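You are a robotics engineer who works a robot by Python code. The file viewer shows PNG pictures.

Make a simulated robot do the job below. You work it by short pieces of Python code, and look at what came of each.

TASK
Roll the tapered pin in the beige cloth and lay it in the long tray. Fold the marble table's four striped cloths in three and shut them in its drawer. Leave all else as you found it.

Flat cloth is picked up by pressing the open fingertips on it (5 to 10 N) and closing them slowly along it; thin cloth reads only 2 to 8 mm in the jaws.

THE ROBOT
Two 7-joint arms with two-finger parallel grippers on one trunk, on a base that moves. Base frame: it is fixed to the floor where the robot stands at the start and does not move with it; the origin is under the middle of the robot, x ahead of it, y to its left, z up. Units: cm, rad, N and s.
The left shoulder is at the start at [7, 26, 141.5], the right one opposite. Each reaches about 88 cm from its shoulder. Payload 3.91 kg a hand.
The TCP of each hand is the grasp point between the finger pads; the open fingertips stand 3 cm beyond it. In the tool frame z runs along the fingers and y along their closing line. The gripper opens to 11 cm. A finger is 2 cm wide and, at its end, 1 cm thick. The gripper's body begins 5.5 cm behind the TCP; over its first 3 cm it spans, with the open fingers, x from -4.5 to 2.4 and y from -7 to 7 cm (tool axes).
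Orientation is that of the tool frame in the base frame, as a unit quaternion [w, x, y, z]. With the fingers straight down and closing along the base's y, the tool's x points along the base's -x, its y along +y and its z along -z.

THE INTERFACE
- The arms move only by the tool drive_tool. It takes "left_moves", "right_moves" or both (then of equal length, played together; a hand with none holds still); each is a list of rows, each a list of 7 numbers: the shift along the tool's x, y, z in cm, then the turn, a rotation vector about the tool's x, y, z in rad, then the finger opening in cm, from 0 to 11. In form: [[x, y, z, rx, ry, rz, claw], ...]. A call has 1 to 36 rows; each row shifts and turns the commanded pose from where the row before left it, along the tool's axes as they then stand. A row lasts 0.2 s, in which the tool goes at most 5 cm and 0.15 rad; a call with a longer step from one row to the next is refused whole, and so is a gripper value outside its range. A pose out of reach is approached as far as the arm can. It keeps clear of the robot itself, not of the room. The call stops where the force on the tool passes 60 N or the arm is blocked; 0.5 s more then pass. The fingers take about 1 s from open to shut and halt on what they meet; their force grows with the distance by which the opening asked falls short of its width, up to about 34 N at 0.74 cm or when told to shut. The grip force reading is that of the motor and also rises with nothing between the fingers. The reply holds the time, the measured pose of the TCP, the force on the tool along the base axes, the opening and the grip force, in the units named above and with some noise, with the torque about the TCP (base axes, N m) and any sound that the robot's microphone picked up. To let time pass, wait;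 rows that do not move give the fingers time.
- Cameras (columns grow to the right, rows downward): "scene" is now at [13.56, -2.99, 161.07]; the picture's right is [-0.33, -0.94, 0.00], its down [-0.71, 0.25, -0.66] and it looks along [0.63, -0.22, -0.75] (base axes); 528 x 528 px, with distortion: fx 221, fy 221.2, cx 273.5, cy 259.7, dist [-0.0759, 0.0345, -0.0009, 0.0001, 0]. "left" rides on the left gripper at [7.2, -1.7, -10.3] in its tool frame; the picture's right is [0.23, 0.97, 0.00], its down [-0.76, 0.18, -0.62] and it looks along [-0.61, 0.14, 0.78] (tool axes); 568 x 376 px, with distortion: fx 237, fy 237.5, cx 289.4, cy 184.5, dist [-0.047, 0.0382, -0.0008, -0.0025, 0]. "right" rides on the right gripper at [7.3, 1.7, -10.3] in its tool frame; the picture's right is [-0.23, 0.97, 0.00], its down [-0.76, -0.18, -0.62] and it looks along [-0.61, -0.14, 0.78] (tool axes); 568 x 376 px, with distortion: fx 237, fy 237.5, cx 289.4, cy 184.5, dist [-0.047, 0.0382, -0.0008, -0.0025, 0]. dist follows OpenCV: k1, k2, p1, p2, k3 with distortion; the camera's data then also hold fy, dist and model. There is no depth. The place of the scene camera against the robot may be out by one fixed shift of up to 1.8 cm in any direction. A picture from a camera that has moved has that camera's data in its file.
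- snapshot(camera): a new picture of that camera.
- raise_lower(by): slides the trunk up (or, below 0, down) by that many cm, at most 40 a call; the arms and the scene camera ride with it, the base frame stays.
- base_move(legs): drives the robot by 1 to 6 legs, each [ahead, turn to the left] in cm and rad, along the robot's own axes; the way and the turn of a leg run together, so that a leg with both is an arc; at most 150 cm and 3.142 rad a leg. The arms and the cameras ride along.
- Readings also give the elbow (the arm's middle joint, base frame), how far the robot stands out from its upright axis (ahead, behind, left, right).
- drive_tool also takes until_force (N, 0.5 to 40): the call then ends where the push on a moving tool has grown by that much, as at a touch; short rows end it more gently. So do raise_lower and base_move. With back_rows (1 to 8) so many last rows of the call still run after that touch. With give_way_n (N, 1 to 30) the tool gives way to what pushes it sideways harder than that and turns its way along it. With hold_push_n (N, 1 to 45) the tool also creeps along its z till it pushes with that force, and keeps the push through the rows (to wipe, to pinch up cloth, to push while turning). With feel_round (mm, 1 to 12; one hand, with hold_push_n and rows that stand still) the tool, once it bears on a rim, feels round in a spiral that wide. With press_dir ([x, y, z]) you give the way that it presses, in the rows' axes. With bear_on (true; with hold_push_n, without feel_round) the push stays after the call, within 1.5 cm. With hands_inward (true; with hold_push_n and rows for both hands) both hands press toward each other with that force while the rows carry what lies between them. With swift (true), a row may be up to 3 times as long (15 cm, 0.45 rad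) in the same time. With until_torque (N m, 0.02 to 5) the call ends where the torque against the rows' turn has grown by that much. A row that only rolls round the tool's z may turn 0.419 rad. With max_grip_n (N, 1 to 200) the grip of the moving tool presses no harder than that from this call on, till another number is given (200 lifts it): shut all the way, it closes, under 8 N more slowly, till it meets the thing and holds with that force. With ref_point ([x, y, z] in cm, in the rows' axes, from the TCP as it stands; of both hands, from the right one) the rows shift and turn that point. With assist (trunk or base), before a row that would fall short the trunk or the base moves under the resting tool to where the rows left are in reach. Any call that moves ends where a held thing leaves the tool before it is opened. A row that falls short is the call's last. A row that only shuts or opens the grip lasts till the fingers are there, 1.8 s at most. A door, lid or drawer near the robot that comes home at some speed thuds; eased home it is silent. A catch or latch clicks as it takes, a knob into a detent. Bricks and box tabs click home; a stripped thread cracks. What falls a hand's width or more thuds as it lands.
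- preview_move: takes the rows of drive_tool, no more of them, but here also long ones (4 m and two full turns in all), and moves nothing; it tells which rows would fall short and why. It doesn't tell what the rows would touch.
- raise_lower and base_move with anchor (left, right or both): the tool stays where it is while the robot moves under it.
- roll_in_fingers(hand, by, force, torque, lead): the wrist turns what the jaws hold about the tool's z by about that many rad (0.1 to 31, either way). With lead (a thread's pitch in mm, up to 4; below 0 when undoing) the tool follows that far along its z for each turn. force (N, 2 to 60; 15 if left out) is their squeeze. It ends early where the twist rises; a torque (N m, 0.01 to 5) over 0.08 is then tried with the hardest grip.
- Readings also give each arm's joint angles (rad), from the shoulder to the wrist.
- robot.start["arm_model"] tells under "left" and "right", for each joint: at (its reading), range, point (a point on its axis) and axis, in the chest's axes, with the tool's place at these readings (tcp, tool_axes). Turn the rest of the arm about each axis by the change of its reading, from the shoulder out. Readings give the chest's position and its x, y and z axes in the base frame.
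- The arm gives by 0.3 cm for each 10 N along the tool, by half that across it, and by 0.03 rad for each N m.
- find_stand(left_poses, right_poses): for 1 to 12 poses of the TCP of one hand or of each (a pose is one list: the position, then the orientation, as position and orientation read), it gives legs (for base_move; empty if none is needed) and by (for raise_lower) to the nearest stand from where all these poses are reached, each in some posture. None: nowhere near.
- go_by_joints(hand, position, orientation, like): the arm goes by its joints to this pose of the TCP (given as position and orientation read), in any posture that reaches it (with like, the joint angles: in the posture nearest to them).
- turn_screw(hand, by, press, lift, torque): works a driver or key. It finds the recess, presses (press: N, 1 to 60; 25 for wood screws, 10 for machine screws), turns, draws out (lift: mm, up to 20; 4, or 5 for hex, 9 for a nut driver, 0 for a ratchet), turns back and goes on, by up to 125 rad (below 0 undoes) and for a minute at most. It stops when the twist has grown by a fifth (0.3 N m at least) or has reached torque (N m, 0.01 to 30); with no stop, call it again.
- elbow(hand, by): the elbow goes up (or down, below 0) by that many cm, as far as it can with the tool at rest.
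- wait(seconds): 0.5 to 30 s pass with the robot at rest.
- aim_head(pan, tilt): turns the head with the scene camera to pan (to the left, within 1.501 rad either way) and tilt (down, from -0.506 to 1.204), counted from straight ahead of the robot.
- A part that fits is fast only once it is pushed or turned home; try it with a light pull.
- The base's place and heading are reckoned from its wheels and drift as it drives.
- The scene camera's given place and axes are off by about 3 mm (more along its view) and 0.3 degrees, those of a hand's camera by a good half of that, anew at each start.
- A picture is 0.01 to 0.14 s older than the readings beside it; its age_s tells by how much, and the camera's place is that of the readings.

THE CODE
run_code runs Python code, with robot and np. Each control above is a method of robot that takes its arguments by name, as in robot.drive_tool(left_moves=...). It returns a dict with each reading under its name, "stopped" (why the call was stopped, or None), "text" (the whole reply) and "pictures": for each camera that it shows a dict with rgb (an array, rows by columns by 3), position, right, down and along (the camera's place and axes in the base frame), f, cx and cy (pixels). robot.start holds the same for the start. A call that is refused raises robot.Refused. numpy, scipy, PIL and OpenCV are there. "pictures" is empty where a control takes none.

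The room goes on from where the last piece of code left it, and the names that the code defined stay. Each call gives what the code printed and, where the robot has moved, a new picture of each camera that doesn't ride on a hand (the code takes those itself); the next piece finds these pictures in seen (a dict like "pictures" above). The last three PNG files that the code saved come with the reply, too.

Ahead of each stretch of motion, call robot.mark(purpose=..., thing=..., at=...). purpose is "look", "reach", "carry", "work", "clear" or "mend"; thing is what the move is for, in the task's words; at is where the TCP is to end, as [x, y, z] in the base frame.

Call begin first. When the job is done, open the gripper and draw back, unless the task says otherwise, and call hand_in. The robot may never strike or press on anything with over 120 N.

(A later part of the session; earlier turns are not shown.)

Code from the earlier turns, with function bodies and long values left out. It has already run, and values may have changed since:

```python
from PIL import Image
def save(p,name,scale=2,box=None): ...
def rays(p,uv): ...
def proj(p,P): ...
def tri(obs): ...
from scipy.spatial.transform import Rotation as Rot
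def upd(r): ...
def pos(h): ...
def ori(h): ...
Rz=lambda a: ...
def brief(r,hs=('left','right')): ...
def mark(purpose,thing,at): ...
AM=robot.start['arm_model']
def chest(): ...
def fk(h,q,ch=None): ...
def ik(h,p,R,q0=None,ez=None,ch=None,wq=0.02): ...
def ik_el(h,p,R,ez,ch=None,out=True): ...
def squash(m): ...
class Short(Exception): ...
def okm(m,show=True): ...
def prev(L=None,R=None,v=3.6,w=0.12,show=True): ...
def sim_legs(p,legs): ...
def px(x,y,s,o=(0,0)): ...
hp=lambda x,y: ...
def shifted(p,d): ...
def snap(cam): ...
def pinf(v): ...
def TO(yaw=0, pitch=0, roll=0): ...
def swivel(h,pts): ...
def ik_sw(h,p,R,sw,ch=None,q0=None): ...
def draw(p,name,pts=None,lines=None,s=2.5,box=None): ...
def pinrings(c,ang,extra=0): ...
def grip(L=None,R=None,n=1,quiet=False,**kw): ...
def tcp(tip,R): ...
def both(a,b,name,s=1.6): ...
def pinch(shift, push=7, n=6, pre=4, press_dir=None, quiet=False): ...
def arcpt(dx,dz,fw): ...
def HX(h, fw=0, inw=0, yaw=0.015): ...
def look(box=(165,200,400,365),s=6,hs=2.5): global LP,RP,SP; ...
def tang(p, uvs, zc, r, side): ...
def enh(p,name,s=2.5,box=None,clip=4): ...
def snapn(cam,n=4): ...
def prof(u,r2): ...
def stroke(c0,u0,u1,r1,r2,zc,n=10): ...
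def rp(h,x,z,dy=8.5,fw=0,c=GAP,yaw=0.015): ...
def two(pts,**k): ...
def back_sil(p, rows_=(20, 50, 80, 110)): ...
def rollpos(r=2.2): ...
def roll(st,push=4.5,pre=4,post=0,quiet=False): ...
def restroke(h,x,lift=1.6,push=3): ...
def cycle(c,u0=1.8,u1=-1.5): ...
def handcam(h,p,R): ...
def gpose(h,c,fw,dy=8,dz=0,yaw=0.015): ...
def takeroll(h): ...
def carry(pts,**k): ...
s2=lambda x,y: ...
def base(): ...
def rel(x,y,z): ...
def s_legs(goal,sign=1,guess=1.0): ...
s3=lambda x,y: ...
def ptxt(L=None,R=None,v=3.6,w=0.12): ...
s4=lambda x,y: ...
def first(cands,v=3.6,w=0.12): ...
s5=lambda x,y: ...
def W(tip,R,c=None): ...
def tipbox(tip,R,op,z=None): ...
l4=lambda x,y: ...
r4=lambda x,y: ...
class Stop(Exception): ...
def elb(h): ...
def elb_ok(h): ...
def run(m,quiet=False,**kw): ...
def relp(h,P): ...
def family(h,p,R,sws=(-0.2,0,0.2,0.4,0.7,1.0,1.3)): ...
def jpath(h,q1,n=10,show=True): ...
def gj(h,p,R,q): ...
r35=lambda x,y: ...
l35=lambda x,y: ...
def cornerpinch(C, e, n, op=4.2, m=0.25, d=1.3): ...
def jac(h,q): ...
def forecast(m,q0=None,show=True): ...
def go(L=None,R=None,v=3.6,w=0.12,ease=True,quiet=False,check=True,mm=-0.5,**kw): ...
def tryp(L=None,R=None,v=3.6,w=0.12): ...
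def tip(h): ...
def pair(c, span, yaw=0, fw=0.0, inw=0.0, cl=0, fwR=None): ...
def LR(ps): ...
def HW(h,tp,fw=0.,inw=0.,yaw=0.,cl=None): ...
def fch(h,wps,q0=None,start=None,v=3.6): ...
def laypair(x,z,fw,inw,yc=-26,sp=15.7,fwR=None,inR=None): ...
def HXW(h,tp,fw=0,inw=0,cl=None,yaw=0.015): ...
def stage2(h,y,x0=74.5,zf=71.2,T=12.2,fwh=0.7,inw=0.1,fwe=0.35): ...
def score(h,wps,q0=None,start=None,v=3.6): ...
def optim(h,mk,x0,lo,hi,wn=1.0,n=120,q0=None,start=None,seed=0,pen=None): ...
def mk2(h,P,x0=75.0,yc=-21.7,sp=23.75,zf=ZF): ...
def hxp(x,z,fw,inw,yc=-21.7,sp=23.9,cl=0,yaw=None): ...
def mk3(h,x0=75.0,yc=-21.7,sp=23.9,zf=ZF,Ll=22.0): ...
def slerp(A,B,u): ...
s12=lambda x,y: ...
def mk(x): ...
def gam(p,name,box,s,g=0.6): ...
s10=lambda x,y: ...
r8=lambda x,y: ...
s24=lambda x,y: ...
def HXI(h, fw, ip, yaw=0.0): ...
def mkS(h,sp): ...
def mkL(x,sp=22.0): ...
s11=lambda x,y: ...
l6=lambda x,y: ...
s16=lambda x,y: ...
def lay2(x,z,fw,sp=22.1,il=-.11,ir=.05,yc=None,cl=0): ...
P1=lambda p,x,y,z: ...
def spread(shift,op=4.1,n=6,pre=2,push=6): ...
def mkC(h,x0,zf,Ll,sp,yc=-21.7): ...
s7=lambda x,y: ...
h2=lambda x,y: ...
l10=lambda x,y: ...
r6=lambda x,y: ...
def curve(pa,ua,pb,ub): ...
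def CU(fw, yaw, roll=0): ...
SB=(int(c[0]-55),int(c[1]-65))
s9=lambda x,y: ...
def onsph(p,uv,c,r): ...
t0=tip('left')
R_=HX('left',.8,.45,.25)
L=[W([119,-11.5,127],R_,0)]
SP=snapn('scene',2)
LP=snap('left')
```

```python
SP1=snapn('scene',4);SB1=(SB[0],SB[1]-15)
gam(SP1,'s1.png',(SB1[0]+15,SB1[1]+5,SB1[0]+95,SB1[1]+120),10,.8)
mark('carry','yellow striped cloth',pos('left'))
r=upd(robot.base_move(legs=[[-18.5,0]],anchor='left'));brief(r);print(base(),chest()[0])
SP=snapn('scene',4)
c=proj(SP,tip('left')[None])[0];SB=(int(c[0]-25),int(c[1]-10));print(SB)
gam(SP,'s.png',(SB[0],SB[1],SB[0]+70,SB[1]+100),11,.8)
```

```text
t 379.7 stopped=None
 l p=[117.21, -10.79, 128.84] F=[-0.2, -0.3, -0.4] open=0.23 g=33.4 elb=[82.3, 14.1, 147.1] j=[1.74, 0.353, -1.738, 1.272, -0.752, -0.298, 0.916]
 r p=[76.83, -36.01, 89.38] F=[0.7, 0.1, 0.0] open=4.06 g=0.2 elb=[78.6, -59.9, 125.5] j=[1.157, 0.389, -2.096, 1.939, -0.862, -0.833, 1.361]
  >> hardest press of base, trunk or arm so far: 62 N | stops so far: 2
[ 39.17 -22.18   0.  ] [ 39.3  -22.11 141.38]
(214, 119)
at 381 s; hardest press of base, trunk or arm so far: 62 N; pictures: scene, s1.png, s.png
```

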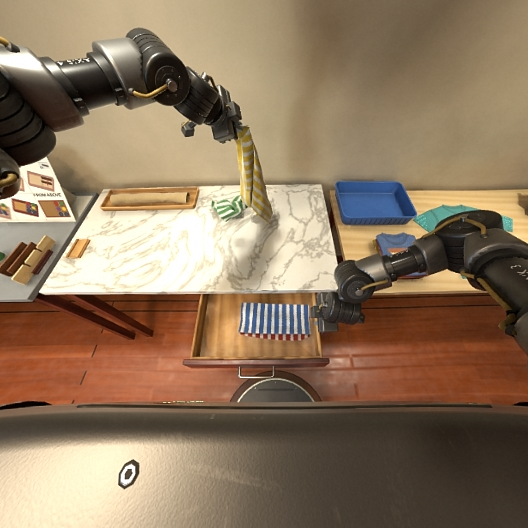

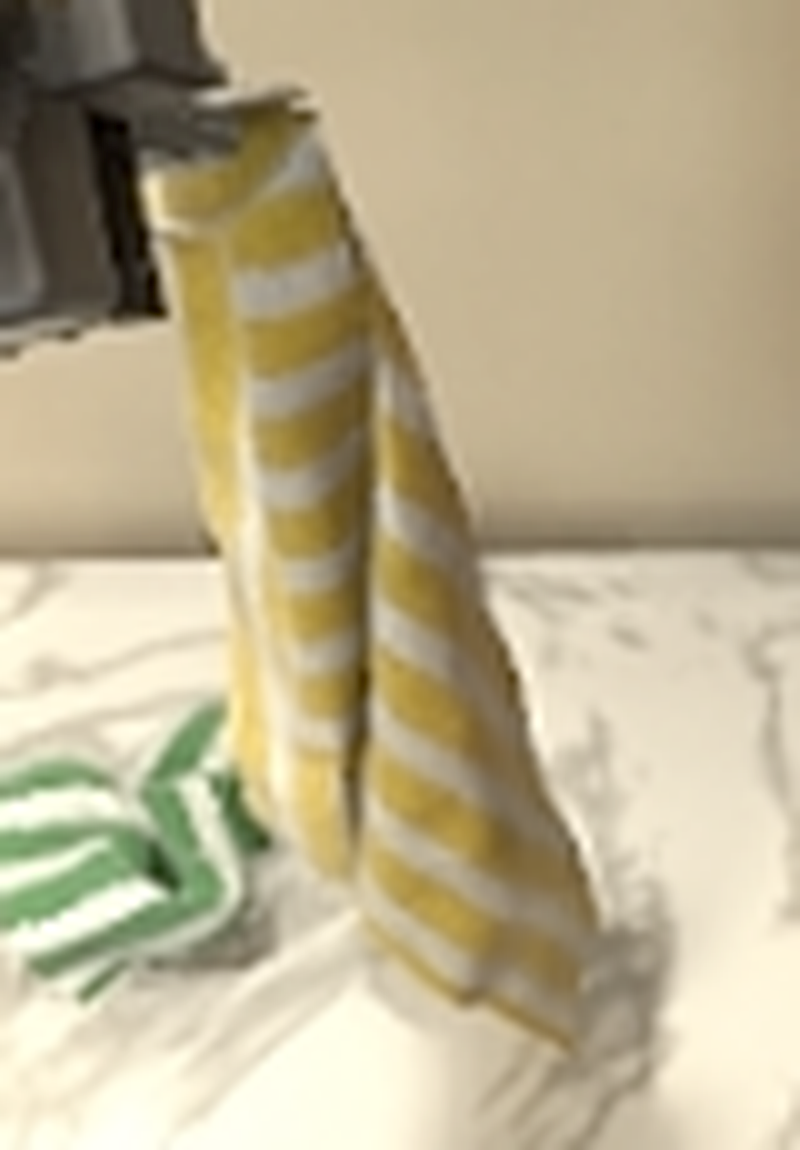

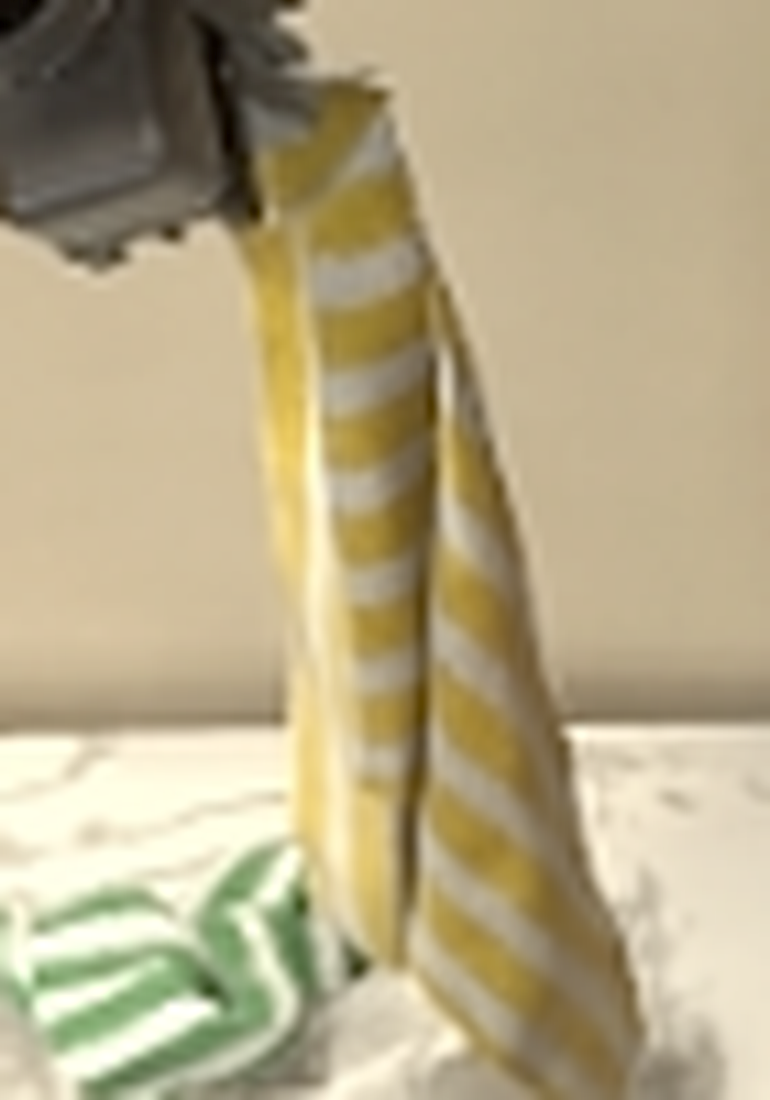

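```python
a10=lambda x,y:(SB1[0]+15+x/10-.5,SB1[1]+5+y/10-.5)
b11=lambda x,y:(SB[0]+x/11-.5,SB[1]+y/11-.5)
for nm,a,b in (('B',(298,755),(358,788)),('flap right',(348,750),(408,785)),('edge w3',(245,400),(322,400)),('fold w3',(368,360),(432,365)),('D',(345,880),(395,968)),('bulge',(365,925),(412,975))):
    print(nm,tri([(SP1,a10(*a)),(SP,b11(*b))]))
print(onsph(SP,b11(358,788),tip('left'),22.5))
LP=snapn('left');save(LP,'l.png',2)
```

```text
B (array([116.51, -11.62, 106.89]), [array([-0., -0.]), array([0., 0.])])
flap right (array([116.84, -13.18, 106.73]), [array([0.1, 0. ]), array([-0.1, -0. ])])
edge w3 (array([117.96, -11.66, 119.71]), [array([0.3, 0.1]), array([-0.3, -0.1])])
fold w3 (array([119.3 , -14.84, 119.94]), [array([0.1, 0. ]), array([-0.1, -0. ])])
D (array([120.96, -11.51,  94.67]), [array([-0.2, -0. ]), array([0.2, 0. ])])
bulge (array([114.92, -13.05, 100.11]), [array([-0.5, -0. ]), array([0.4, 0. ])])
(array([ 97.5, -14.6, 122.7]), array([119.4, -11.1, 104.5]))
at 381 s; hardest press of base, trunk or arm so far: 62 N; pictures: l.png
```

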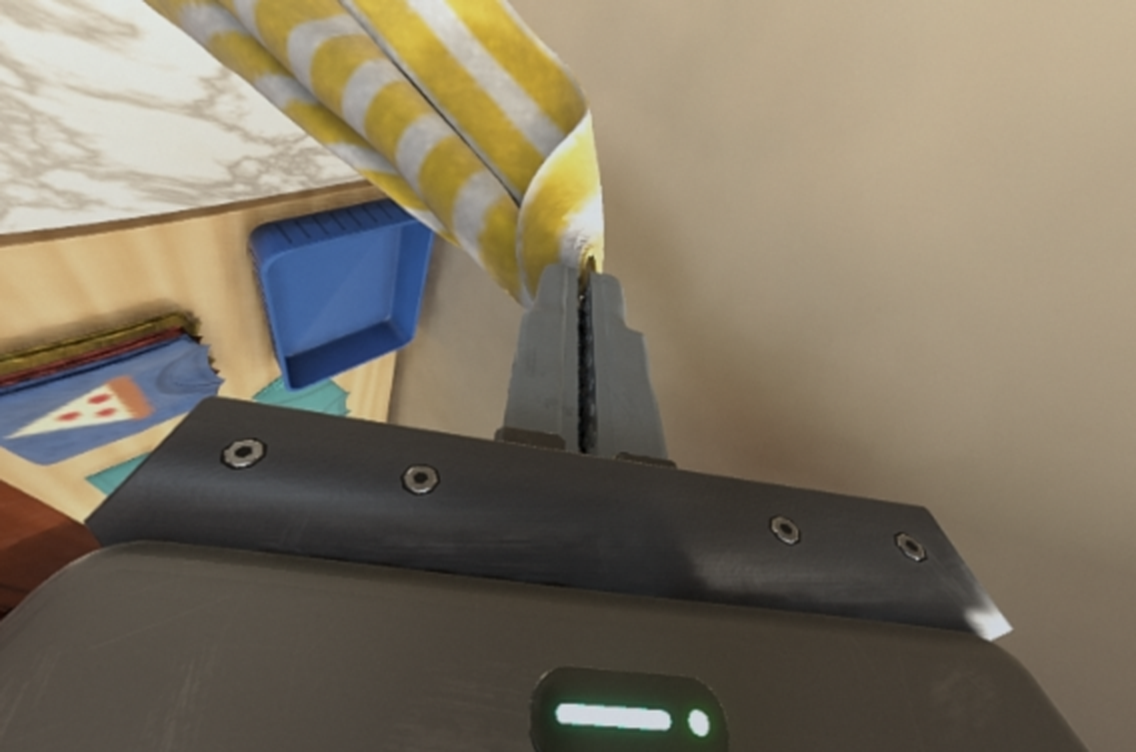

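```python
rg=np.array(AM['left']['range'])
for tp in ([117,-11,126],[110,-8,126],[105,-2,126],[110,0,126]):
  for fw,inw,yaw in ((.9,-.5,0),(.7,-.5,0),(.5,-.5,0),(.7,-.8,0),(.4,-.8,0),(.9,-.8,0),(.5,-.5,.4)):
    R_=HX('left',fw,inw,yaw);f=fch('left',[W(tp,R_,0)]);Q=f['Q']
    print(tp,fw,inw,yaw,'err %.2f marg %.1f'%(f['err'],f['marg']),Q[-1].round(2),f['E'][-1].round(0))
```

```text
[117, -11, 126] 0.9 -0.5 0 err 0.00 marg -2.1 [ 1.75 -0.23 -1.96  0.71 -1.4  -0.55  1.18] [ 43.  15. 147.]
[117, -11, 126] 0.7 -0.5 0 err 0.00 marg -7.6 [ 1.7  -0.37 -1.66  0.13 -1.33 -0.62  0.59] [ 41.   9. 145.]
[117, -11, 126] 0.5 -0.5 0 err 3.44 marg -5.3 [ 1.75 -0.31 -1.82  0.28 -1.46 -0.35  0.66] [ 42.  12. 147.]
[117, -11, 126] 0.7 -0.8 0 err 2.27 marg -7.6 [ 1.52 -0.38 -1.03  0.16 -0.49 -1.55 -0.27] [ 41.  10. 141.]
[117, -11, 126] 0.4 -0.8 0 err 10.27 marg -5.4 [ 1.72 -0.32 -2.01  0.26 -1.46 -0.31  0.62] [ 42.  12. 145.]
[117, -11, 126] 0.9 -0.8 0 err 0.01 marg -7.5 [ 1.54 -0.37 -1.22  0.19 -0.88 -1.45  0.29] [ 41.  10. 141.]
[117, -11, 126] 0.5 -0.5 0.4 err 10.48 marg -4.8 [ 1.78 -0.3  -2.04  0.25 -1.46 -0.03  0.97] [ 42.  12. 147.]
[110, -8, 126] 0.9 -0.5 0 err 0.00 marg 1.2 [ 1.97 -0.15 -2.23  1.34 -1.44 -0.33  1.72] [ 42.  18. 154.]
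[110, -8, 126] 0.7 -0.5 0 err 0.00 marg 1.2 [ 1.97 -0.14 -2.19  1.19 -1.43 -0.15  1.46] [ 42.  18. 154.]
[110, -8, 126] 0.5 -0.5 0 err 0.00 marg -1.0 [ 1.96 -0.21 -2.24  0.94 -1.44  0.1   1.18] [ 42.  16. 153.]
[110, -8, 126] 0.7 -0.8 0 err 2.29 marg -7.0 [ 1.93 -0.39 -2.53  0.95 -1.45  0.1   1.46] [ 40.  10. 151.]
[110, -8, 126] 0.4 -0.8 0 err 5.76 marg -6.2 [ 1.95 -0.36 -2.48  0.9  -1.43  0.24  1.2 ] [ 40.  11. 152.]
[110, -8, 126] 0.9 -0.8 0 err 2.53 marg -6.5 [ 1.94 -0.38 -2.51  1.07 -1.44 -0.04  1.7 ] [ 40.  10. 152.]
[110, -8, 126] 0.5 -0.5 0.4 err 5.26 marg -6.1 [ 1.91 -0.36 -2.45  0.73 -1.45  0.35  1.43] [ 41.  11. 151.]
[105, -2, 126] 0.9 -0.5 0 err 0.00 marg 5.7 [ 2.08 -0.03 -2.3   1.73 -1.44 -0.35  1.96] [ 41.  23. 158.]
[105, -2, 126] 0.7 -0.5 0 err 0.00 marg 7.5 [ 2.07  0.02 -2.21  1.61 -1.44 -0.19  1.69] [ 41.  24. 158.]
[105, -2, 126] 0.5 -0.5 0 err 0.00 marg 7.1 [ 2.06  0.01 -2.2   1.44 -1.44  0.    1.43] [ 41.  24. 158.]
[105, -2, 126] 0.7 -0.8 0 err 0.00 marg -3.8 [ 2.05 -0.3  -2.54  1.35 -1.44  0.1   1.72] [ 40.  13. 156.]
[105, -2, 126] 0.4 -0.8 0 err 1.04 marg -3.6 [ 2.04 -0.29 -2.56  1.18 -1.44  0.31  1.33] [ 40.  14. 155.]
[105, -2, 126] 0.9 -0.8 0 err 0.67 marg -4.1 [ 2.06 -0.31 -2.55  1.47 -1.44 -0.03  1.98] [ 40.  13. 156.]
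[105, -2, 126] 0.5 -0.5 0.4 err 0.00 marg -1.5 [ 2.04 -0.24 -2.51  1.06 -1.44  0.43  1.55] [ 41.  15. 155.]
[110, 0, 126] 0.9 -0.5 0 err 0.00 marg 9.1 [ 1.98  0.07 -2.21  1.52 -1.43 -0.45  1.7 ] [ 43.  26. 155.]
[110, 0, 126] 0.7 -0.5 0 err 0.00 marg 9.4 [ 1.97  0.07 -2.14  1.37 -1.44 -0.28  1.44] [ 43.  26. 155.]
[110, 0, 126] 0.5 -0.5 0 err 0.00 marg 7.2 [ 1.98  0.02 -2.18  1.16 -1.43 -0.04  1.19] [ 43.  24. 155.]
[110, 0, 126] 0.7 -0.8 0 err 0.00 marg -2.4 [ 1.95 -0.27 -2.56  1.07 -1.44  0.05  1.49] [ 42.  15. 152.]
[110, 0, 126] 0.4 -0.8 0 err 2.08 marg -2.5 [ 1.94 -0.25 -2.56  0.91 -1.45  0.24  1.12] [ 42.  15. 152.]
[110, 0, 126] 0.9 -0.8 0 err 0.05 marg -2.3 [ 1.96 -0.26 -2.56  1.21 -1.45 -0.11  1.76] [ 42.  15. 153.]
[110, 0, 126] 0.5 -0.5 0.4 err 2.10 marg -0.4 [ 1.96 -0.19 -2.49  0.87 -1.43  0.34  1.39] [ 42.  17. 153.]
at 381 s; hardest press of base, trunk or arm so far: 62 N; pictures: none, as the robot has not moved
```

```python
for tp in ([117,-13,127],[113,-16,127],[110,-19,127]):
  for fw,yaw in ((.8,0),(.8,.2),(.65,.2),(.95,0),(.65,.4)):
    R_=HW('left',tp,fw,0,yaw)[1];f=fch('left',[W(tp,R_,0)]);Q=f['Q']
    print('L',tp,fw,yaw,'err %.2f marg %.1f'%(f['err'],f['marg']),Q[-1].round(2),f['E'][-1].round(0))
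for tp in ([116,-16,107],[112,-19,107],[109,-22,107]):
  for fw,yaw in ((1.3,0),(1.3,.3),(1.0,0),(1.0,.3),(1.0,-.3)):
    R_=HW('right',tp,fw,0,yaw)[1];f=fch('right',[W([90,-30,98],slerp(ori('right'),R_,.5),3),W(np.array(tp)-7*R_[:,2],R_,3),W(tp,R_,3)]);Q=f['Q']
    print('R',tp,fw,yaw,'err %.2f marg %.1f'%(f['err'],f['marg']),Q[-1].round(2),f['E'][-1].round(0),'j6 min %.2f'%Q[:,5].min())
```

```text
L [117, -13, 127] 0.8 0 err 0.01 marg 12.7 [ 1.62  0.17 -1.35  1.15 -1.26 -0.68  2.35] [ 45.  30. 144.]
L [117, -13, 127] 0.8 0.2 err 0.00 marg 8.3 [ 1.62  0.06 -1.32  0.99 -1.38 -0.8   2.52] [ 45.  25. 144.]
L [117, -13, 127] 0.65 0.2 err 0.00 marg 5.7 [ 1.69 -0.01 -1.35  0.76 -1.39 -0.6   2.42] [ 45.  23. 146.]
L [117, -13, 127] 0.95 0 err 0.01 marg 14.9 [ 1.55  0.23 -1.33  1.31 -1.16 -0.87  2.34] [ 45.  32. 141.]
L [117, -13, 127] 0.65 0.4 err 0.00 marg 0.5 [ 1.71 -0.15 -1.34  0.48 -1.4  -0.67  2.47] [ 44.  17. 147.]
L [113, -16, 127] 0.8 0 err 0.01 marg 11.4 [ 1.63  0.14 -1.36  1.29 -1.4  -0.71  2.58] [ 45.  28. 144.]
L [113, -16, 127] 0.8 0.2 err 0.01 marg 6.9 [ 1.74  0.02 -1.57  1.17 -1.44 -0.62  2.86] [ 44.  24. 148.]
L [113, -16, 127] 0.65 0.2 err 0.01 marg 5.5 [ 1.77 -0.01 -1.56  1.   -1.44 -0.45  2.74] [ 44.  23. 149.]
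L [113, -16, 127] 0.95 0 err 0.00 marg 12.8 [ 1.56  0.18 -1.34  1.42 -1.36 -0.92  2.59] [ 45.  30. 142.]
L [113, -16, 127] 0.65 0.4 err 0.01 marg 0.5 [ 1.84 -0.15 -1.77  0.83 -1.44 -0.28  2.92] [ 43.  18. 150.]
L [110, -19, 127] 0.8 0 err 0.01 marg 9.2 [ 1.7   0.08 -1.48  1.37 -1.44 -0.66  2.79] [ 45.  26. 147.]
L [110, -19, 127] 0.8 0.2 err 1.67 marg 4.5 [ 1.78 -0.04 -1.63  1.18 -1.43 -0.55  2.93] [ 44.  21. 149.]
L [110, -19, 127] 0.65 0.2 err 0.01 marg 3.8 [ 1.84 -0.06 -1.68  1.12 -1.44 -0.34  2.93] [ 43.  21. 151.]
L [110, -19, 127] 0.95 0 err 0.01 marg 10.0 [ 1.65  0.1  -1.47  1.49 -1.45 -0.86  2.85] [ 45.  27. 145.]
L [110, -19, 127] 0.65 0.4 err 1.73 marg -2.7 [ 1.86 -0.24 -1.82  0.78 -1.44 -0.19  2.95] [ 42.  14. 151.]
R [116, -16, 107] 1.3 0 err 0.01 marg 0.8 [ 1.08 -0.13 -1.77  0.86  0.37 -1.01  1.46] [ 40.  18. 123.] j6 min -1.36
R [116, -16, 107] 1.3 0.3 err 0.00 marg 7.2 [ 1.05  0.04 -1.66  1.03  0.34 -0.69  1.29] [ 40.  24. 122.] j6 min -1.00
R [116, -16, 107] 1.0 0 err 0.00 marg -0.6 [ 1.31 -0.17 -1.77  0.85 -0.54 -0.88  2.21] [ 42.  16. 131.] j6 min -1.18
R [116, -16, 107] 1.0 0.3 err 0.01 marg 6.3 [ 1.27  0.01 -1.7   1.04 -0.32 -0.7   1.82] [ 43.  23. 130.] j6 min -0.95
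R [116, -16, 107] 1.0 -0.3 err 0.63 marg -8.1 [ 1.2  -0.38 -1.51  0.45 -0.37 -1.07  1.96] [ 39.   9. 129.] j6 min -1.17
R [112, -19, 107] 1.3 0 err 0.01 marg 6.0 [ 1.1   0.   -1.88  1.16  0.51 -1.18  1.41] [ 40.  23. 123.] j6 min -1.47
R [112, -19, 107] 1.3 0.3 err 0.00 marg 12.2 [ 1.02  0.17 -1.69  1.29  0.46 -0.8   1.18] [ 39.  29. 121.] j6 min -1.03
R [112, -19, 107] 1.0 0 err 0.00 marg 4.3 [ 1.34 -0.04 -1.79  1.16 -0.69 -1.02  2.42] [ 44.  21. 132.] j6 min -1.28
R [112, -19, 107] 1.0 0.3 err 0.01 marg 11.5 [ 1.28  0.15 -1.73  1.32 -0.34 -0.84  1.89] [ 43.  28. 130.] j6 min -1.04
R [112, -19, 107] 1.0 -0.3 err 3.01 marg -2.9 [ 1.27 -0.24 -1.62  0.83 -0.89 -1.17  2.56] [ 42.  14. 131.] j6 min -1.53
R [109, -22, 107] 1.3 0 err 0.01 marg 7.5 [ 1.14  0.08 -2.    1.35  0.67 -1.28  1.36] [ 41.  26. 124.] j6 min -1.59
R [109, -22, 107] 1.3 0.3 err 0.00 marg 15.9 [ 0.99  0.27 -1.71  1.46  0.57 -0.85  1.08] [ 38.  33. 121.] j6 min -1.04
R [109, -22, 107] 1.0 0 err 0.43 marg 6.9 [ 1.39  0.03 -1.86  1.36 -0.84 -1.07  2.65] [ 44.  24. 134.] j6 min -1.25
R [109, -22, 107] 1.0 0.3 err 0.01 marg 15.4 [ 1.28  0.25 -1.75  1.51 -0.33 -0.93  1.91] [ 43.  32. 130.] j6 min -1.10
R [109, -22, 107] 1.0 -0.3 err 4.65 marg -0.8 [ 1.25 -0.14 -1.58  1.05 -1.15 -1.28  2.8 ] [ 42.  18. 130.] j6 min -1.44
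at 381 s; hardest press of base, trunk or arm so far: 62 N; pictures: none, as the robot has not moved
```

```python
RL=HW('left',[0,0,0],.8,0,.1)[1];RR=HW('right',[0,0,0],1.22,0,.25)[1]
tl=np.array([115.5,-15,127.])
L=[W((tip('left')+tl)/2,slerp(ori('left'),RL,.5),0),W(tl,RL,0)]
R=[W([86,-30,98],slerp(ori('right'),RR,.5),3.4),W([101.5,-21.5,109],RR,3.0)]
tryp(L=L,R=R)
mark('reach','yellow striped cloth',R[-1][0])
r=go(L=L,R=R)
SP=snapn('scene',2);RP=snapn('right',2)
c=proj(SP,tip('left')[None])[0];SB=(int(c[0]-30),int(c[1]-10));print(SB)
gam(SP,'s.png',(SB[0],SB[1],SB[0]+80,SB[1]+115),10,.8);save(RP,'r.png',2.2)
```

```text
15 every row is in reach
  fc left margin 9.3 at [ 44.95  26.32 144.18] end [ 44.95  26.32 144.18] q [ 1.63  0.08 -1.34  1.11 -1.38 -0.76  2.53] err 0.00
  fc right margin 15.6 at [ 39.51  32.62 122.72] end [ 39.51  32.62 122.72] q [ 1.08  0.26 -1.92  1.75  0.87 -1.19  0.93] err 0.01
t 385.0 stopped=None
 l p=[113.27, -15.18, 129.17] F=[-0.5, -0.5, -0.2] open=0.23 g=33.7 elb=[84.1, 4.1, 143.9] j=[1.618, 0.082, -1.319, 1.108, -1.388, -0.777, 2.519]
 r p=[98.74, -22.19, 110.12] F=[1.3, 0.3, -0.7] open=3.07 g=0.1 elb=[78.6, -54.9, 122.7] j=[1.077, 0.257, -1.911, 1.751, 0.86, -1.199, 0.937]
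  >> left joints allow a turn about the tool's z of: [6.109, -0.524] | right joints allow a turn about the tool's z of: [3.142, -6.283] | hardest press of base, trunk or arm so far: 62 N | stops so far: 2
(220, 125)
at 388 s; hardest press of base, trunk or arm so far: 62 N; pictures: scene, s.png, r.png
```

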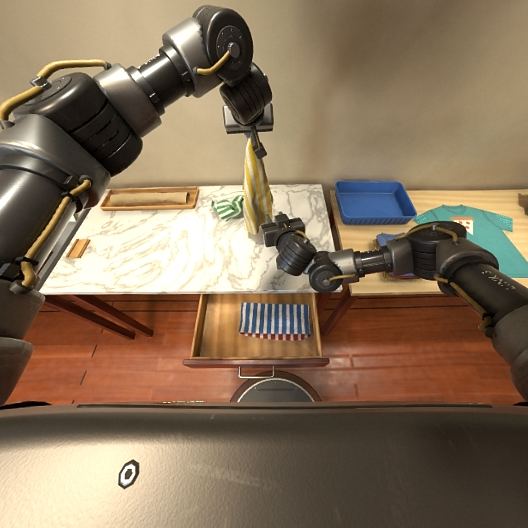

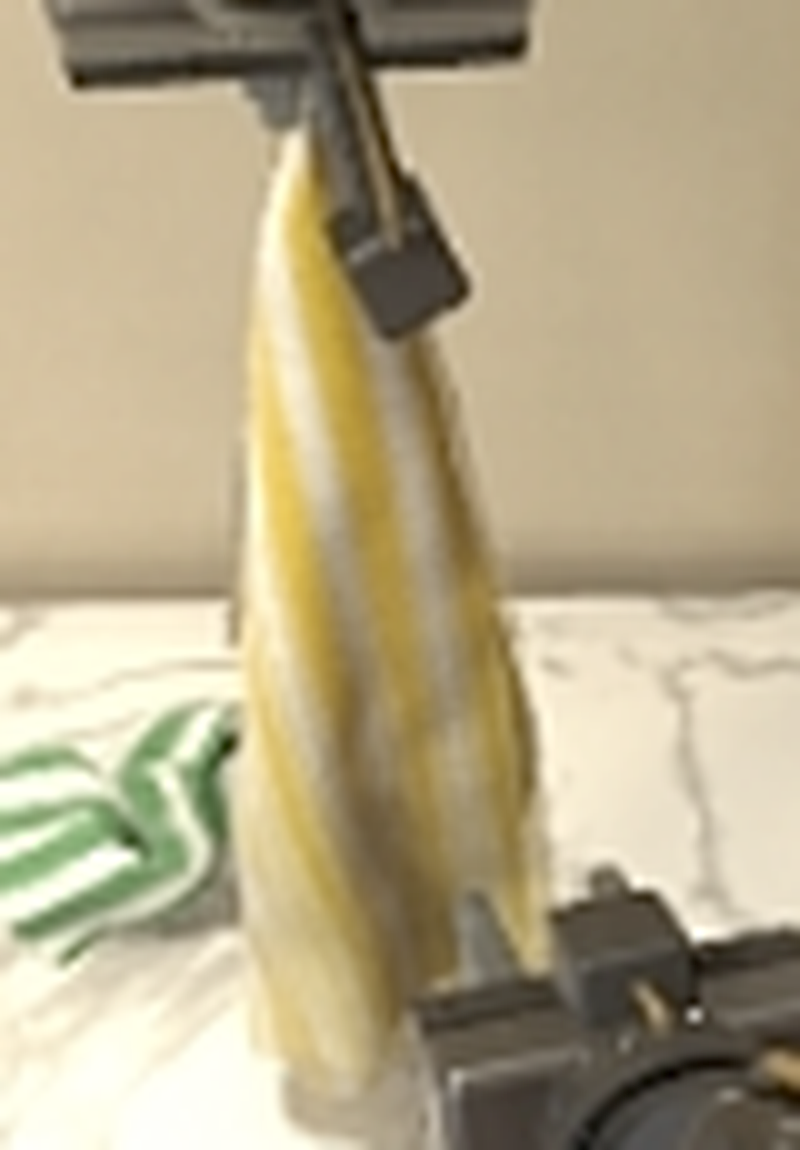

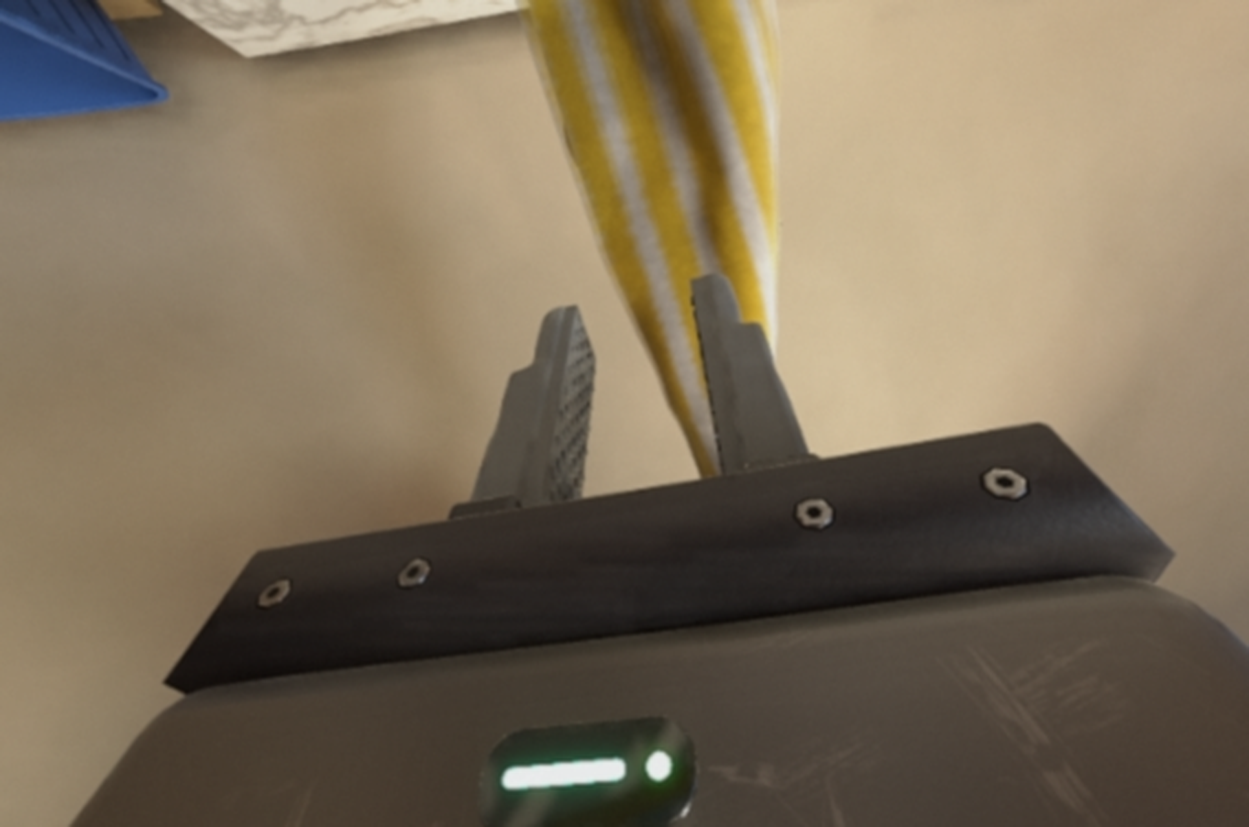

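```python
SP=snapn('scene',2);RP=snapn('right',2);LP=snapn('left',2)
gam(SP,'s.png',(SB[0],SB[1],SB[0]+80,SB[1]+115),10,.8)
Image.fromarray(RP['rgb'][:230,180:420][::-1,::-1]).resize((960,920),Image.LANCZOS).save('r.png')
Image.fromarray(LP['rgb'][::-1,::-1]).resize((1136,752),Image.LANCZOS).save('l.png')
```

```text
at 390 s; hardest press of base, trunk or arm so far: 62 N; pictures: s.png, r.png, l.png
```

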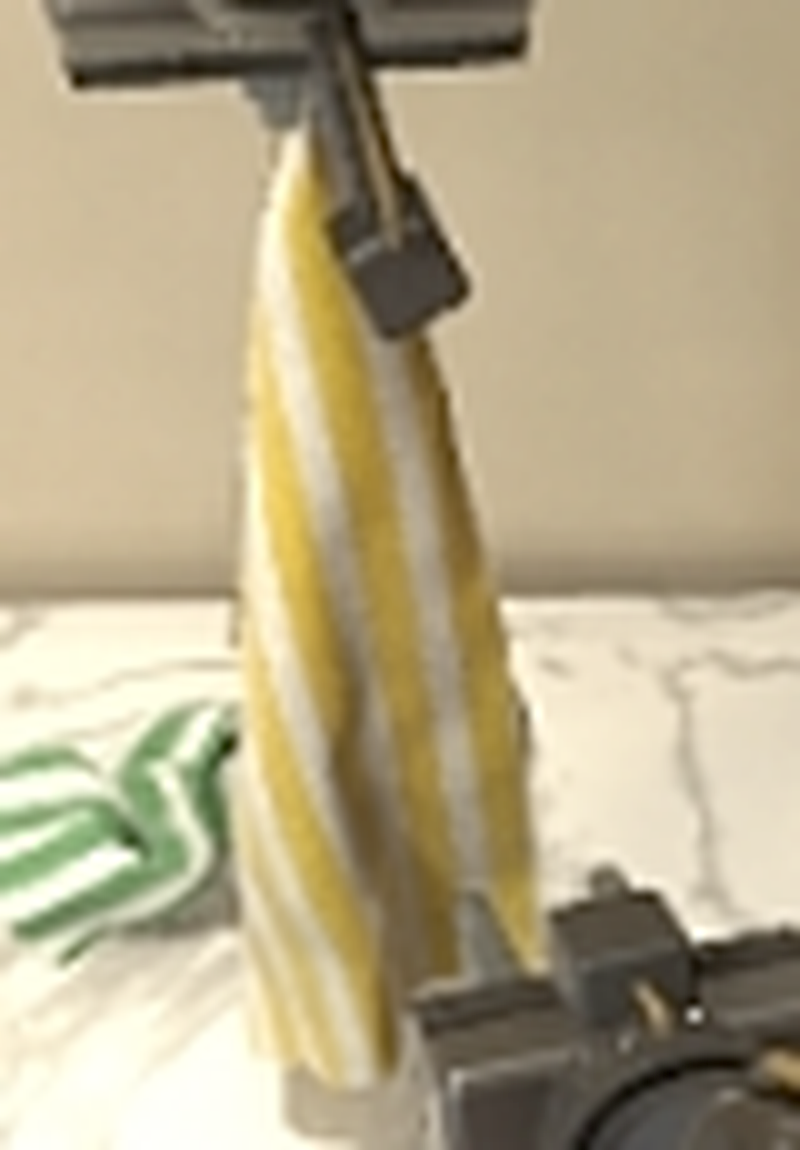

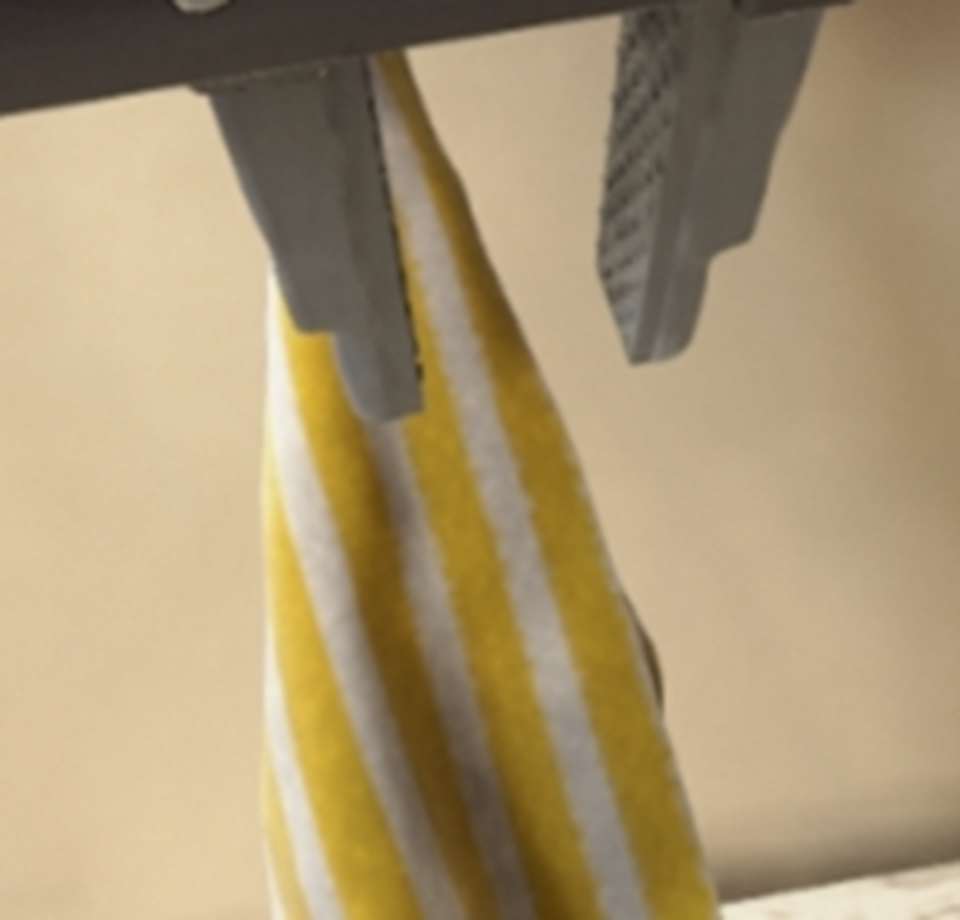

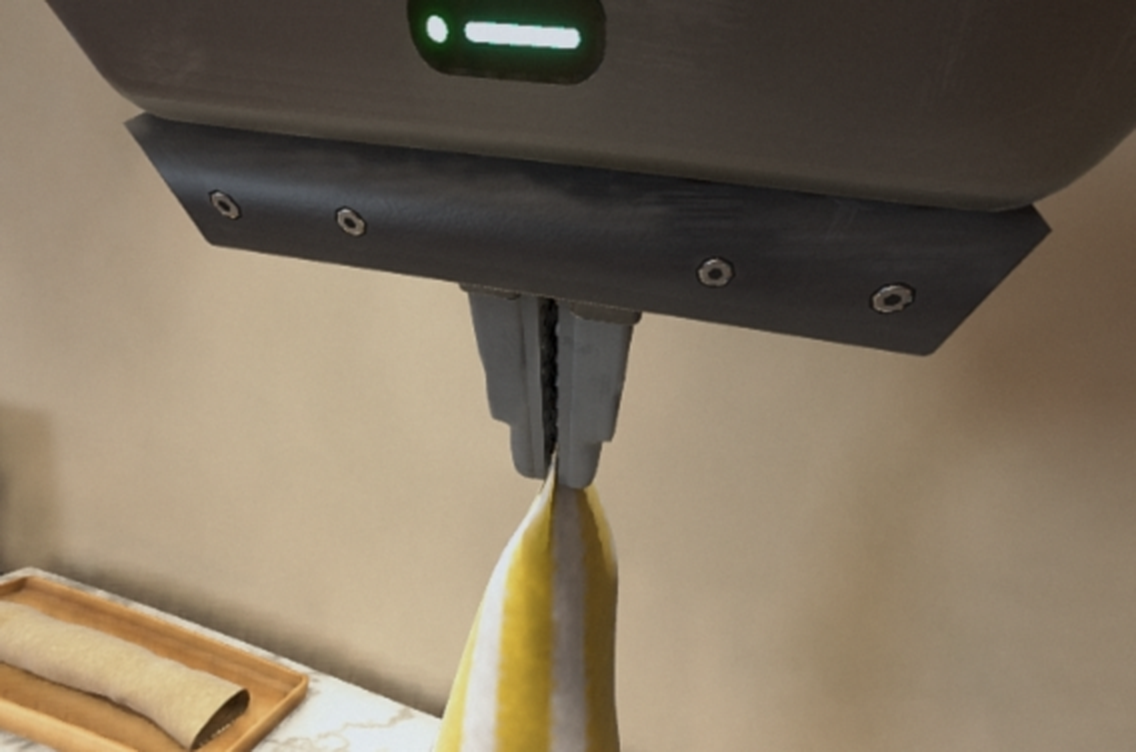

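```python
psi=np.radians(-68);eL=np.array([np.sin(psi),-np.cos(psi),0]);eS=np.array([np.cos(psi),np.sin(psi),0]);print(eL,eS)
Pn=np.array([94.,-13,0]);Dc=Pn+12.5*eL-1.3*eS;Ac=Dc-38*eL;print('D',Dc,'A',Ac,'B',Ac+27*eS,'C',Dc+27*eS,'Pf',Pn+24.4*eS)
DB=np.array([-10.,0,0])  # as if the base stood 10 cm further ahead
yw=np.arctan2(-eL[1],-eL[0]);print(yw)
def side(s,z,fl,il,yl,fr,ir,yr,sep=34.5,off=DB):
    d=Dc-1.3*eL+s*eS+[0,0,z]+off
    return (HW('left',d-sep*eL,fl,il,yl,0),HW('right',d,fr,ir,yr,0))
RD=HX('right',0,1.3,-.45)
fR=fch('right',[W([99,-30,98],RD,4),W(np.array([113,-19,95.5])+DB,RD,4)]);print('grab',fR['err'],fR['marg'],fR['Q'][-1])
fL=fch('left',[W(tip('left')+DB,ori('left'),0)]);print('hang',fL['err'],fL['marg'],fL['Q'][-1])
stR={'right':W(np.array([113,-19,95.5])+DB,RD,0)};stL={'left':W(tip('left')+DB,ori('left'),0)}
for fl,il,yl in ((.6,0,.1),(.6,0,.3),(.6,.3,.3),(.5,.3,.2),(.7,.3,.38)):
    ps=[side(26,109,fl+.1,il,yl,.3,0,yw),side(13,96,fl,il,yl,.3,0,yw),side(0,85,fl,il,yl,.3,0,yw)]
    f=fch('left',[p[0] for p in ps],q0=fL['Q'][-1],start=stL);print('L',fl,il,yl,'err %.2f marg %.1f'%(f['err'],f['marg']),f['Q'].min(0).round(2),f['Q'].max(0).round(2))
for fr,ir,yr in ((.3,0,yw),(.5,0,yw),(.5,-.2,yw),(.7,0,yw),(.1,0,yw)):
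    ps=[side(26,109,.6,0,0,fr+.2,ir,yr),side(13,96,.6,0,0,fr+.1,ir,yr),side(0,85,.6,0,0,fr,ir,yr)]
    f=fch('right',[p[1] for p in ps],q0=fR['Q'][-1],start=stR);print('R',fr,ir,yr,'err %.2f marg %.1f'%(f['err'],f['marg']),f['Q'].min(0).round(2),f['Q'].max(0).round(2),f['E'][-1].round(0))
```

```text
[-0.93 -0.37  0.  ] [ 0.37 -0.93  0.  ]
D [ 81.92 -16.48   0.  ] A [117.16  -2.24   0.  ] B [127.27 -27.28   0.  ] C [ 92.04 -41.51   0.  ] Pf [103.14 -35.62   0.  ]
0.3839724354387524
grab 0.0006189158291266774 16.111110971234353 [ 1.01  0.27 -2.    1.    0.43  0.26  1.31]
hang 3.8107757999239094 9.648744691686886 [ 1.78  0.18 -1.6   1.54 -1.42 -0.56  2.92]
L 0.6 0 0.1 err 0.01 marg -7.8 [ 1.08 -0.38 -1.82  0.27 -1.38 -0.58  2.02] [ 1.76  0.29 -1.54  1.45 -0.49 -0.38  2.87]
L 0.6 0 0.3 err 0.01 marg -7.2 [ 0.76 -0.38 -1.77  0.35 -1.39 -1.14  1.41] [ 1.76  0.24 -0.93  1.45 -0.33 -0.43  2.89]
L 0.6 0.3 0.3 err 0.01 marg 0.1 [ 1.1  -0.16 -1.96  0.72 -1.37 -0.57  2.28] [ 1.75  0.36 -1.61  1.46 -0.26 -0.34  2.88]
L 0.5 0.3 0.2 err 0.01 marg -0.5 [ 1.08 -0.18 -1.84  0.58 -1.37 -0.56  2.14] [ 1.75  0.36 -1.6   1.46 -0.39 -0.17  2.86]
L 0.7 0.3 0.38 err 0.01 marg -0.5 [ 1.12 -0.18 -2.11  0.77 -1.38 -0.6   2.41] [ 1.75  0.33 -1.61  1.47 -0.15 -0.5   2.89]
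R 0.3 0 0.3839724354387524 err 2.52 marg 2.5 [ 0.88 -0.09 -2.56  1.18 -1.43 -0.98  1.29] [ 1.95  0.83 -1.76  2.46  0.41  0.16  2.98] [ 35.  19. 117.]
R 0.5 0 0.3839724354387524 err 2.45 marg 3.3 [ 0.88 -0.07 -2.56  1.17 -1.39 -1.28  1.27] [ 1.84  0.89 -1.78  2.48  0.42  0.16  2.93] [ 35.  20. 117.]
R 0.5 -0.2 0.3839724354387524 err 27.17 marg 19.3 [ 1.06  0.35 -2.46  1.18 -0.72 -1.31  1.25] [ 1.77  0.83 -2.03  2.47  0.42  0.14  2.86] [ 40.  39. 129.]
R 0.7 0 0.3839724354387524 err 1.35 marg -10.6 [-0.51 -0.38 -2.11  1.17 -0.42 -1.31 -0.76] [ 1.24  0.97 -0.13  2.49  0.54  0.16  1.35] [ -6.  10. 109.]
R 0.1 0 0.3839724354387524 err 13.99 marg 0.3 [ 0.97 -0.15 -2.56  1.18 -1.46 -0.67  1.3 ] [ 2.01  0.78 -1.74  2.36  0.4   0.16  2.99] [ 37.  17. 120.]
at 390 s; hardest press of base, trunk or arm so far: 62 N; pictures: none, as the robot has not moved
```

```python
def geo(psi,Dc):
    psi=np.radians(psi);eL=np.array([np.sin(psi),-np.cos(psi),0]);eS=np.array([np.cos(psi),np.sin(psi),0]);Dc=np.array([*Dc,0.])
    return eL,eS,Dc
def best_pose(h,tp,mkR,grid,q0,start):
    out=[]
    for g_ in grid:
        s,f,lim=score(h,[W(t,mkR(*g_),0) for t in tp],q0,start)
        out.append((round(s,1),g_,round(f['err'],2),round(f['marg'],1),round(lim,2),f['Q'][-1].round(2)))
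    out.sort(key=lambda x:-x[0]);return out
import itertools
RD=HX('right',0,1.3,-.6)
for name,off,psi_,D_ in (('b39 t-15',[0,0,15],-82,(82,-16)),('b45 t-10',[-6,0,10],-78,(83,-17)),('b51 t0',[-12,0,0],-75,(84,-17))):
    eL,eS,Dc=geo(psi_,D_);off=np.array(off,float)
    dR=[Dc-1.3*eL+s*eS+[0,0,z]+off for s,z in ((26,109),(13,96),(1,85))];dL=[d-34.5*eL-2*eS for d in dR]
    fR=fch('right',[W([99,-30,98],RD,4),W([108,-19,95.5],RD,4)]);stR={'right':W([108,-19,95.5],RD,0)}
    print(name,'grab',round(fR['err'],2),round(fR['marg'],1))
    o=best_pose('right',dR,lambda fw,inw,yaw:HX('right',fw,inw,yaw),list(itertools.product((0,.3),(0,.4,.7),(-.4,-.8,-1.1))),fR['Q'][-1],stR)
    for x in o[:4]: print('  R',x)
    o=best_pose('left',dL,lambda fw,inw,yaw:HW('left',[0,0,0],fw,inw,yaw)[1],list(itertools.product((.6,.85),(0,.3),(-.3,0,.2))),None,None)
    for x in o[:4]: print('  L',x)
```

```text
b39 t-15 grab 0.01 12.9
  R (np.float64(8.2), (0, 0.7, -0.4), np.float64(0.01), np.float64(15.3), np.float64(0.22), array([ 1.44,  0.24, -2.17,  1.95, -0.27, -0.57,  1.72]))
  R (np.float64(7.8), (0, 0.4, -0.4), np.float64(0.0), np.float64(6.6), np.float64(0.29), array([ 1.62,  0.01, -2.2 ,  1.85, -0.61, -0.34,  2.11]))
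  R (np.float64(6.8), (0.3, 0.7, -0.4), np.float64(0.0), np.float64(12.0), np.float64(0.07), array([ 1.41,  0.15, -2.2 ,  2.02, -0.32, -0.94,  1.62]))
  R (np.float64(6.5), (0, 0.7, -0.8), np.float64(0.0), np.float64(9.1), np.float64(0.06), array([ 1.46,  0.07, -2.18,  2.01, -0.53, -0.94,  2.35]))
  L (np.float64(-7.4), (0.85, 0.3, -0.3), np.float64(0.01), np.float64(-7.0), np.float64(0.04), array([ 1.11,  0.35, -1.4 ,  0.89, -0.44, -0.04,  1.42]))
  L (np.float64(-7.7), (0.85, 0, -0.3), np.float64(0.01), np.float64(-7.1), np.float64(0.02), array([ 0.96,  0.29, -1.11,  1.06, -0.42, -0.59,  1.22]))
  L (np.float64(-7.9), (0.85, 0.3, 0), np.float64(0.01), np.float64(-7.7), np.float64(0.02), array([ 1.17,  0.35, -1.63,  1.07, -0.29, -0.37,  1.82]))
  L (np.float64(-8.0), (0.85, 0.3, 0.2), np.float64(0.01), np.float64(-7.4), np.float64(0.02), array([ 0.93,  0.28, -1.13,  1.09, -0.3 , -0.7 ,  1.49]))
b45 t-10 grab 0.01 12.9
  R (np.float64(7.7), (0, 0.7, -0.4), np.float64(0.0), np.float64(16.1), np.float64(0.14), array([ 1.27,  0.26, -2.2 ,  1.98, -0.16, -0.7 ,  1.54]))
  R (np.float64(7.4), (0, 0.4, -0.4), np.float64(0.0), np.float64(6.4), np.float64(0.18), array([ 1.48, -0.  , -2.25,  1.9 , -0.59, -0.52,  2.1 ]))
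  R (np.float64(1.4), (0, 0.4, -0.8), np.float64(0.0), np.float64(1.7), np.float64(0.08), array([ 1.49, -0.13, -2.26,  1.92, -0.77, -0.66,  2.7 ]))
  R (np.float64(-3.1), (0, 0, -0.8), np.float64(0.01), np.float64(-3.4), np.float64(0.13), array([ 1.56, -0.27, -2.24,  1.63, -0.91, -0.04,  2.69]))
  L (np.float64(5.3), (0.85, 0.3, -0.3), np.float64(0.01), np.float64(3.7), np.float64(0.15), array([ 1.05,  0.46, -1.59,  1.11, -0.24, -0.1 ,  1.52]))
  L (np.float64(2.1), (0.85, 0.3, 0), np.float64(0.01), np.float64(0.6), np.float64(0.14), array([ 1.12,  0.43, -1.78,  1.23, -0.12, -0.46,  1.86]))
  L (np.float64(-0.2), (0.85, 0, -0.3), np.float64(0.01), np.float64(-1.7), np.float64(0.13), array([ 1.18,  0.39, -1.87,  1.24, -0.19, -0.54,  1.79]))
  L (np.float64(-1.2), (0.85, 0.3, 0.2), np.float64(0.01), np.float64(-2.6), np.float64(0.13), array([ 1.18,  0.36, -1.91,  1.25, -0.15, -0.67,  2.14]))
b51 t0 grab 0.01 12.9
  R (np.float64(7.8), (0, 0.7, -0.4), np.float64(0.01), np.float64(16.1), np.float64(0.15), array([ 0.98,  0.26, -2.25,  1.78,  0.09, -0.69,  1.22]))
  R (np.float64(6.9), (0, 0.4, -0.4), np.float64(0.01), np.float64(6.1), np.float64(0.14), array([ 1.21, -0.01, -2.32,  1.75, -0.46, -0.66,  1.9 ]))
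  R (np.float64(6.2), (0.3, 0.7, -0.4), np.float64(0.01), np.float64(16.3), np.float64(0.03), array([ 0.78,  0.27, -2.17,  1.79,  0.44, -0.95,  0.6 ]))
  R (np.float64(0.9), (0, 0.4, -0.8), np.float64(0.01), np.float64(1.5), np.float64(0.05), array([ 1.21, -0.14, -2.36,  1.75, -0.64, -0.82,  2.51]))
  L (np.float64(8.4), (0.85, 0.3, -0.3), np.float64(0.01), np.float64(7.2), np.float64(0.14), array([ 0.92,  0.44, -1.77,  1.01,  0.03, -0.03,  1.53]))
  L (np.float64(5.7), (0.85, 0.3, 0), np.float64(0.01), np.float64(4.3), np.float64(0.12), array([ 1.  ,  0.39, -2.02,  1.12,  0.17, -0.42,  1.89]))
  L (np.float64(4.7), (0.6, 0.3, -0.3), np.float64(0.01), np.float64(3.3), np.float64(0.13), array([ 0.96,  0.39, -1.55,  0.91, -0.42, -0.03,  1.51]))
  L (np.float64(3.9), (0.85, 0, -0.3), np.float64(0.01), np.float64(2.6), np.float64(0.12), array([ 1.06,  0.35, -2.12,  1.14,  0.1 , -0.53,  1.83]))
at 390 s; hardest press of base, trunk or arm so far: 62 N; pictures: none, as the robot has not moved
```

```python
RD=HX('right',0,1.3,-.4);RL=HW('left',[0,0,0],.8,.1,-.15)[1]
L=[W([115.5,-14.5,129],RL,0)];R=[W([98.5,-29,98.5],RD,4)]
f=tryp(L=L,R=R)
fL=fch('left',[W([103.5,-14.5,129],RL,0)],q0=f['left']['Q'][-1],start={'left':L[0]});print(fL['err'],fL['marg'],fL['Q'][-1])
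if fL['err']<.1:
    mark('reach','yellow striped cloth',R[-1][0])
    r=go(L=L,R=R,w=.135)
    SP1=snapn('scene',2);RP1=snapn('right',2)
    gam(SP1,'s.png',(SB[0],SB[1],SB[0]+80,SB[1]+120),9,.8)
    Image.fromarray(RP1['rgb'][::-1,::-1]).resize((1136,752),Image.LANCZOS).save('r.png')
```

```text
10 every row is in reach
  fc left margin 9.7 at [ 44.87  26.69 143.88] end [ 44.21  33.42 143.18] q [ 1.59  0.27 -1.25  1.27 -1.2  -0.56  2.17] err 0.01
  fc right margin 17.2 at [ 38.88  34.2  122.39] end [ 35.8   43.88 124.28] q [ 1.08  0.57 -2.05  1.34  0.44  0.3   1.21] err 0.00
0.0002649645467582437 17.06657258874249 [ 1.7   0.37 -1.39  1.85 -1.43 -0.56  2.78]
t 392.0 stopped=None
 l p=[113.52, -13.91, 131.02] F=[0.0, -0.4, -0.2] open=0.23 g=33.9 elb=[83.4, 11.3, 143.4] j=[1.597, 0.272, -1.264, 1.274, -1.19, -0.55, 2.173]
 r p=[97.46, -31.63, 99.15] F=[1.9, 0.8, 0.5] open=3.97 g=0.0 elb=[74.8, -66.0, 124.0] j=[1.063, 0.565, -2.028, 1.33, 0.429, 0.307, 1.203]
  >> left joints allow a turn about the tool's z of: [5.76, -1.222] | right joints allow a turn about the tool's z of: [3.142, -4.363] | hardest press of base, trunk or arm so far: 62 N | stops so far: 2
at 392 s; hardest press of base, trunk or arm so far: 62 N; pictures: scene, s.png, r.png
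```

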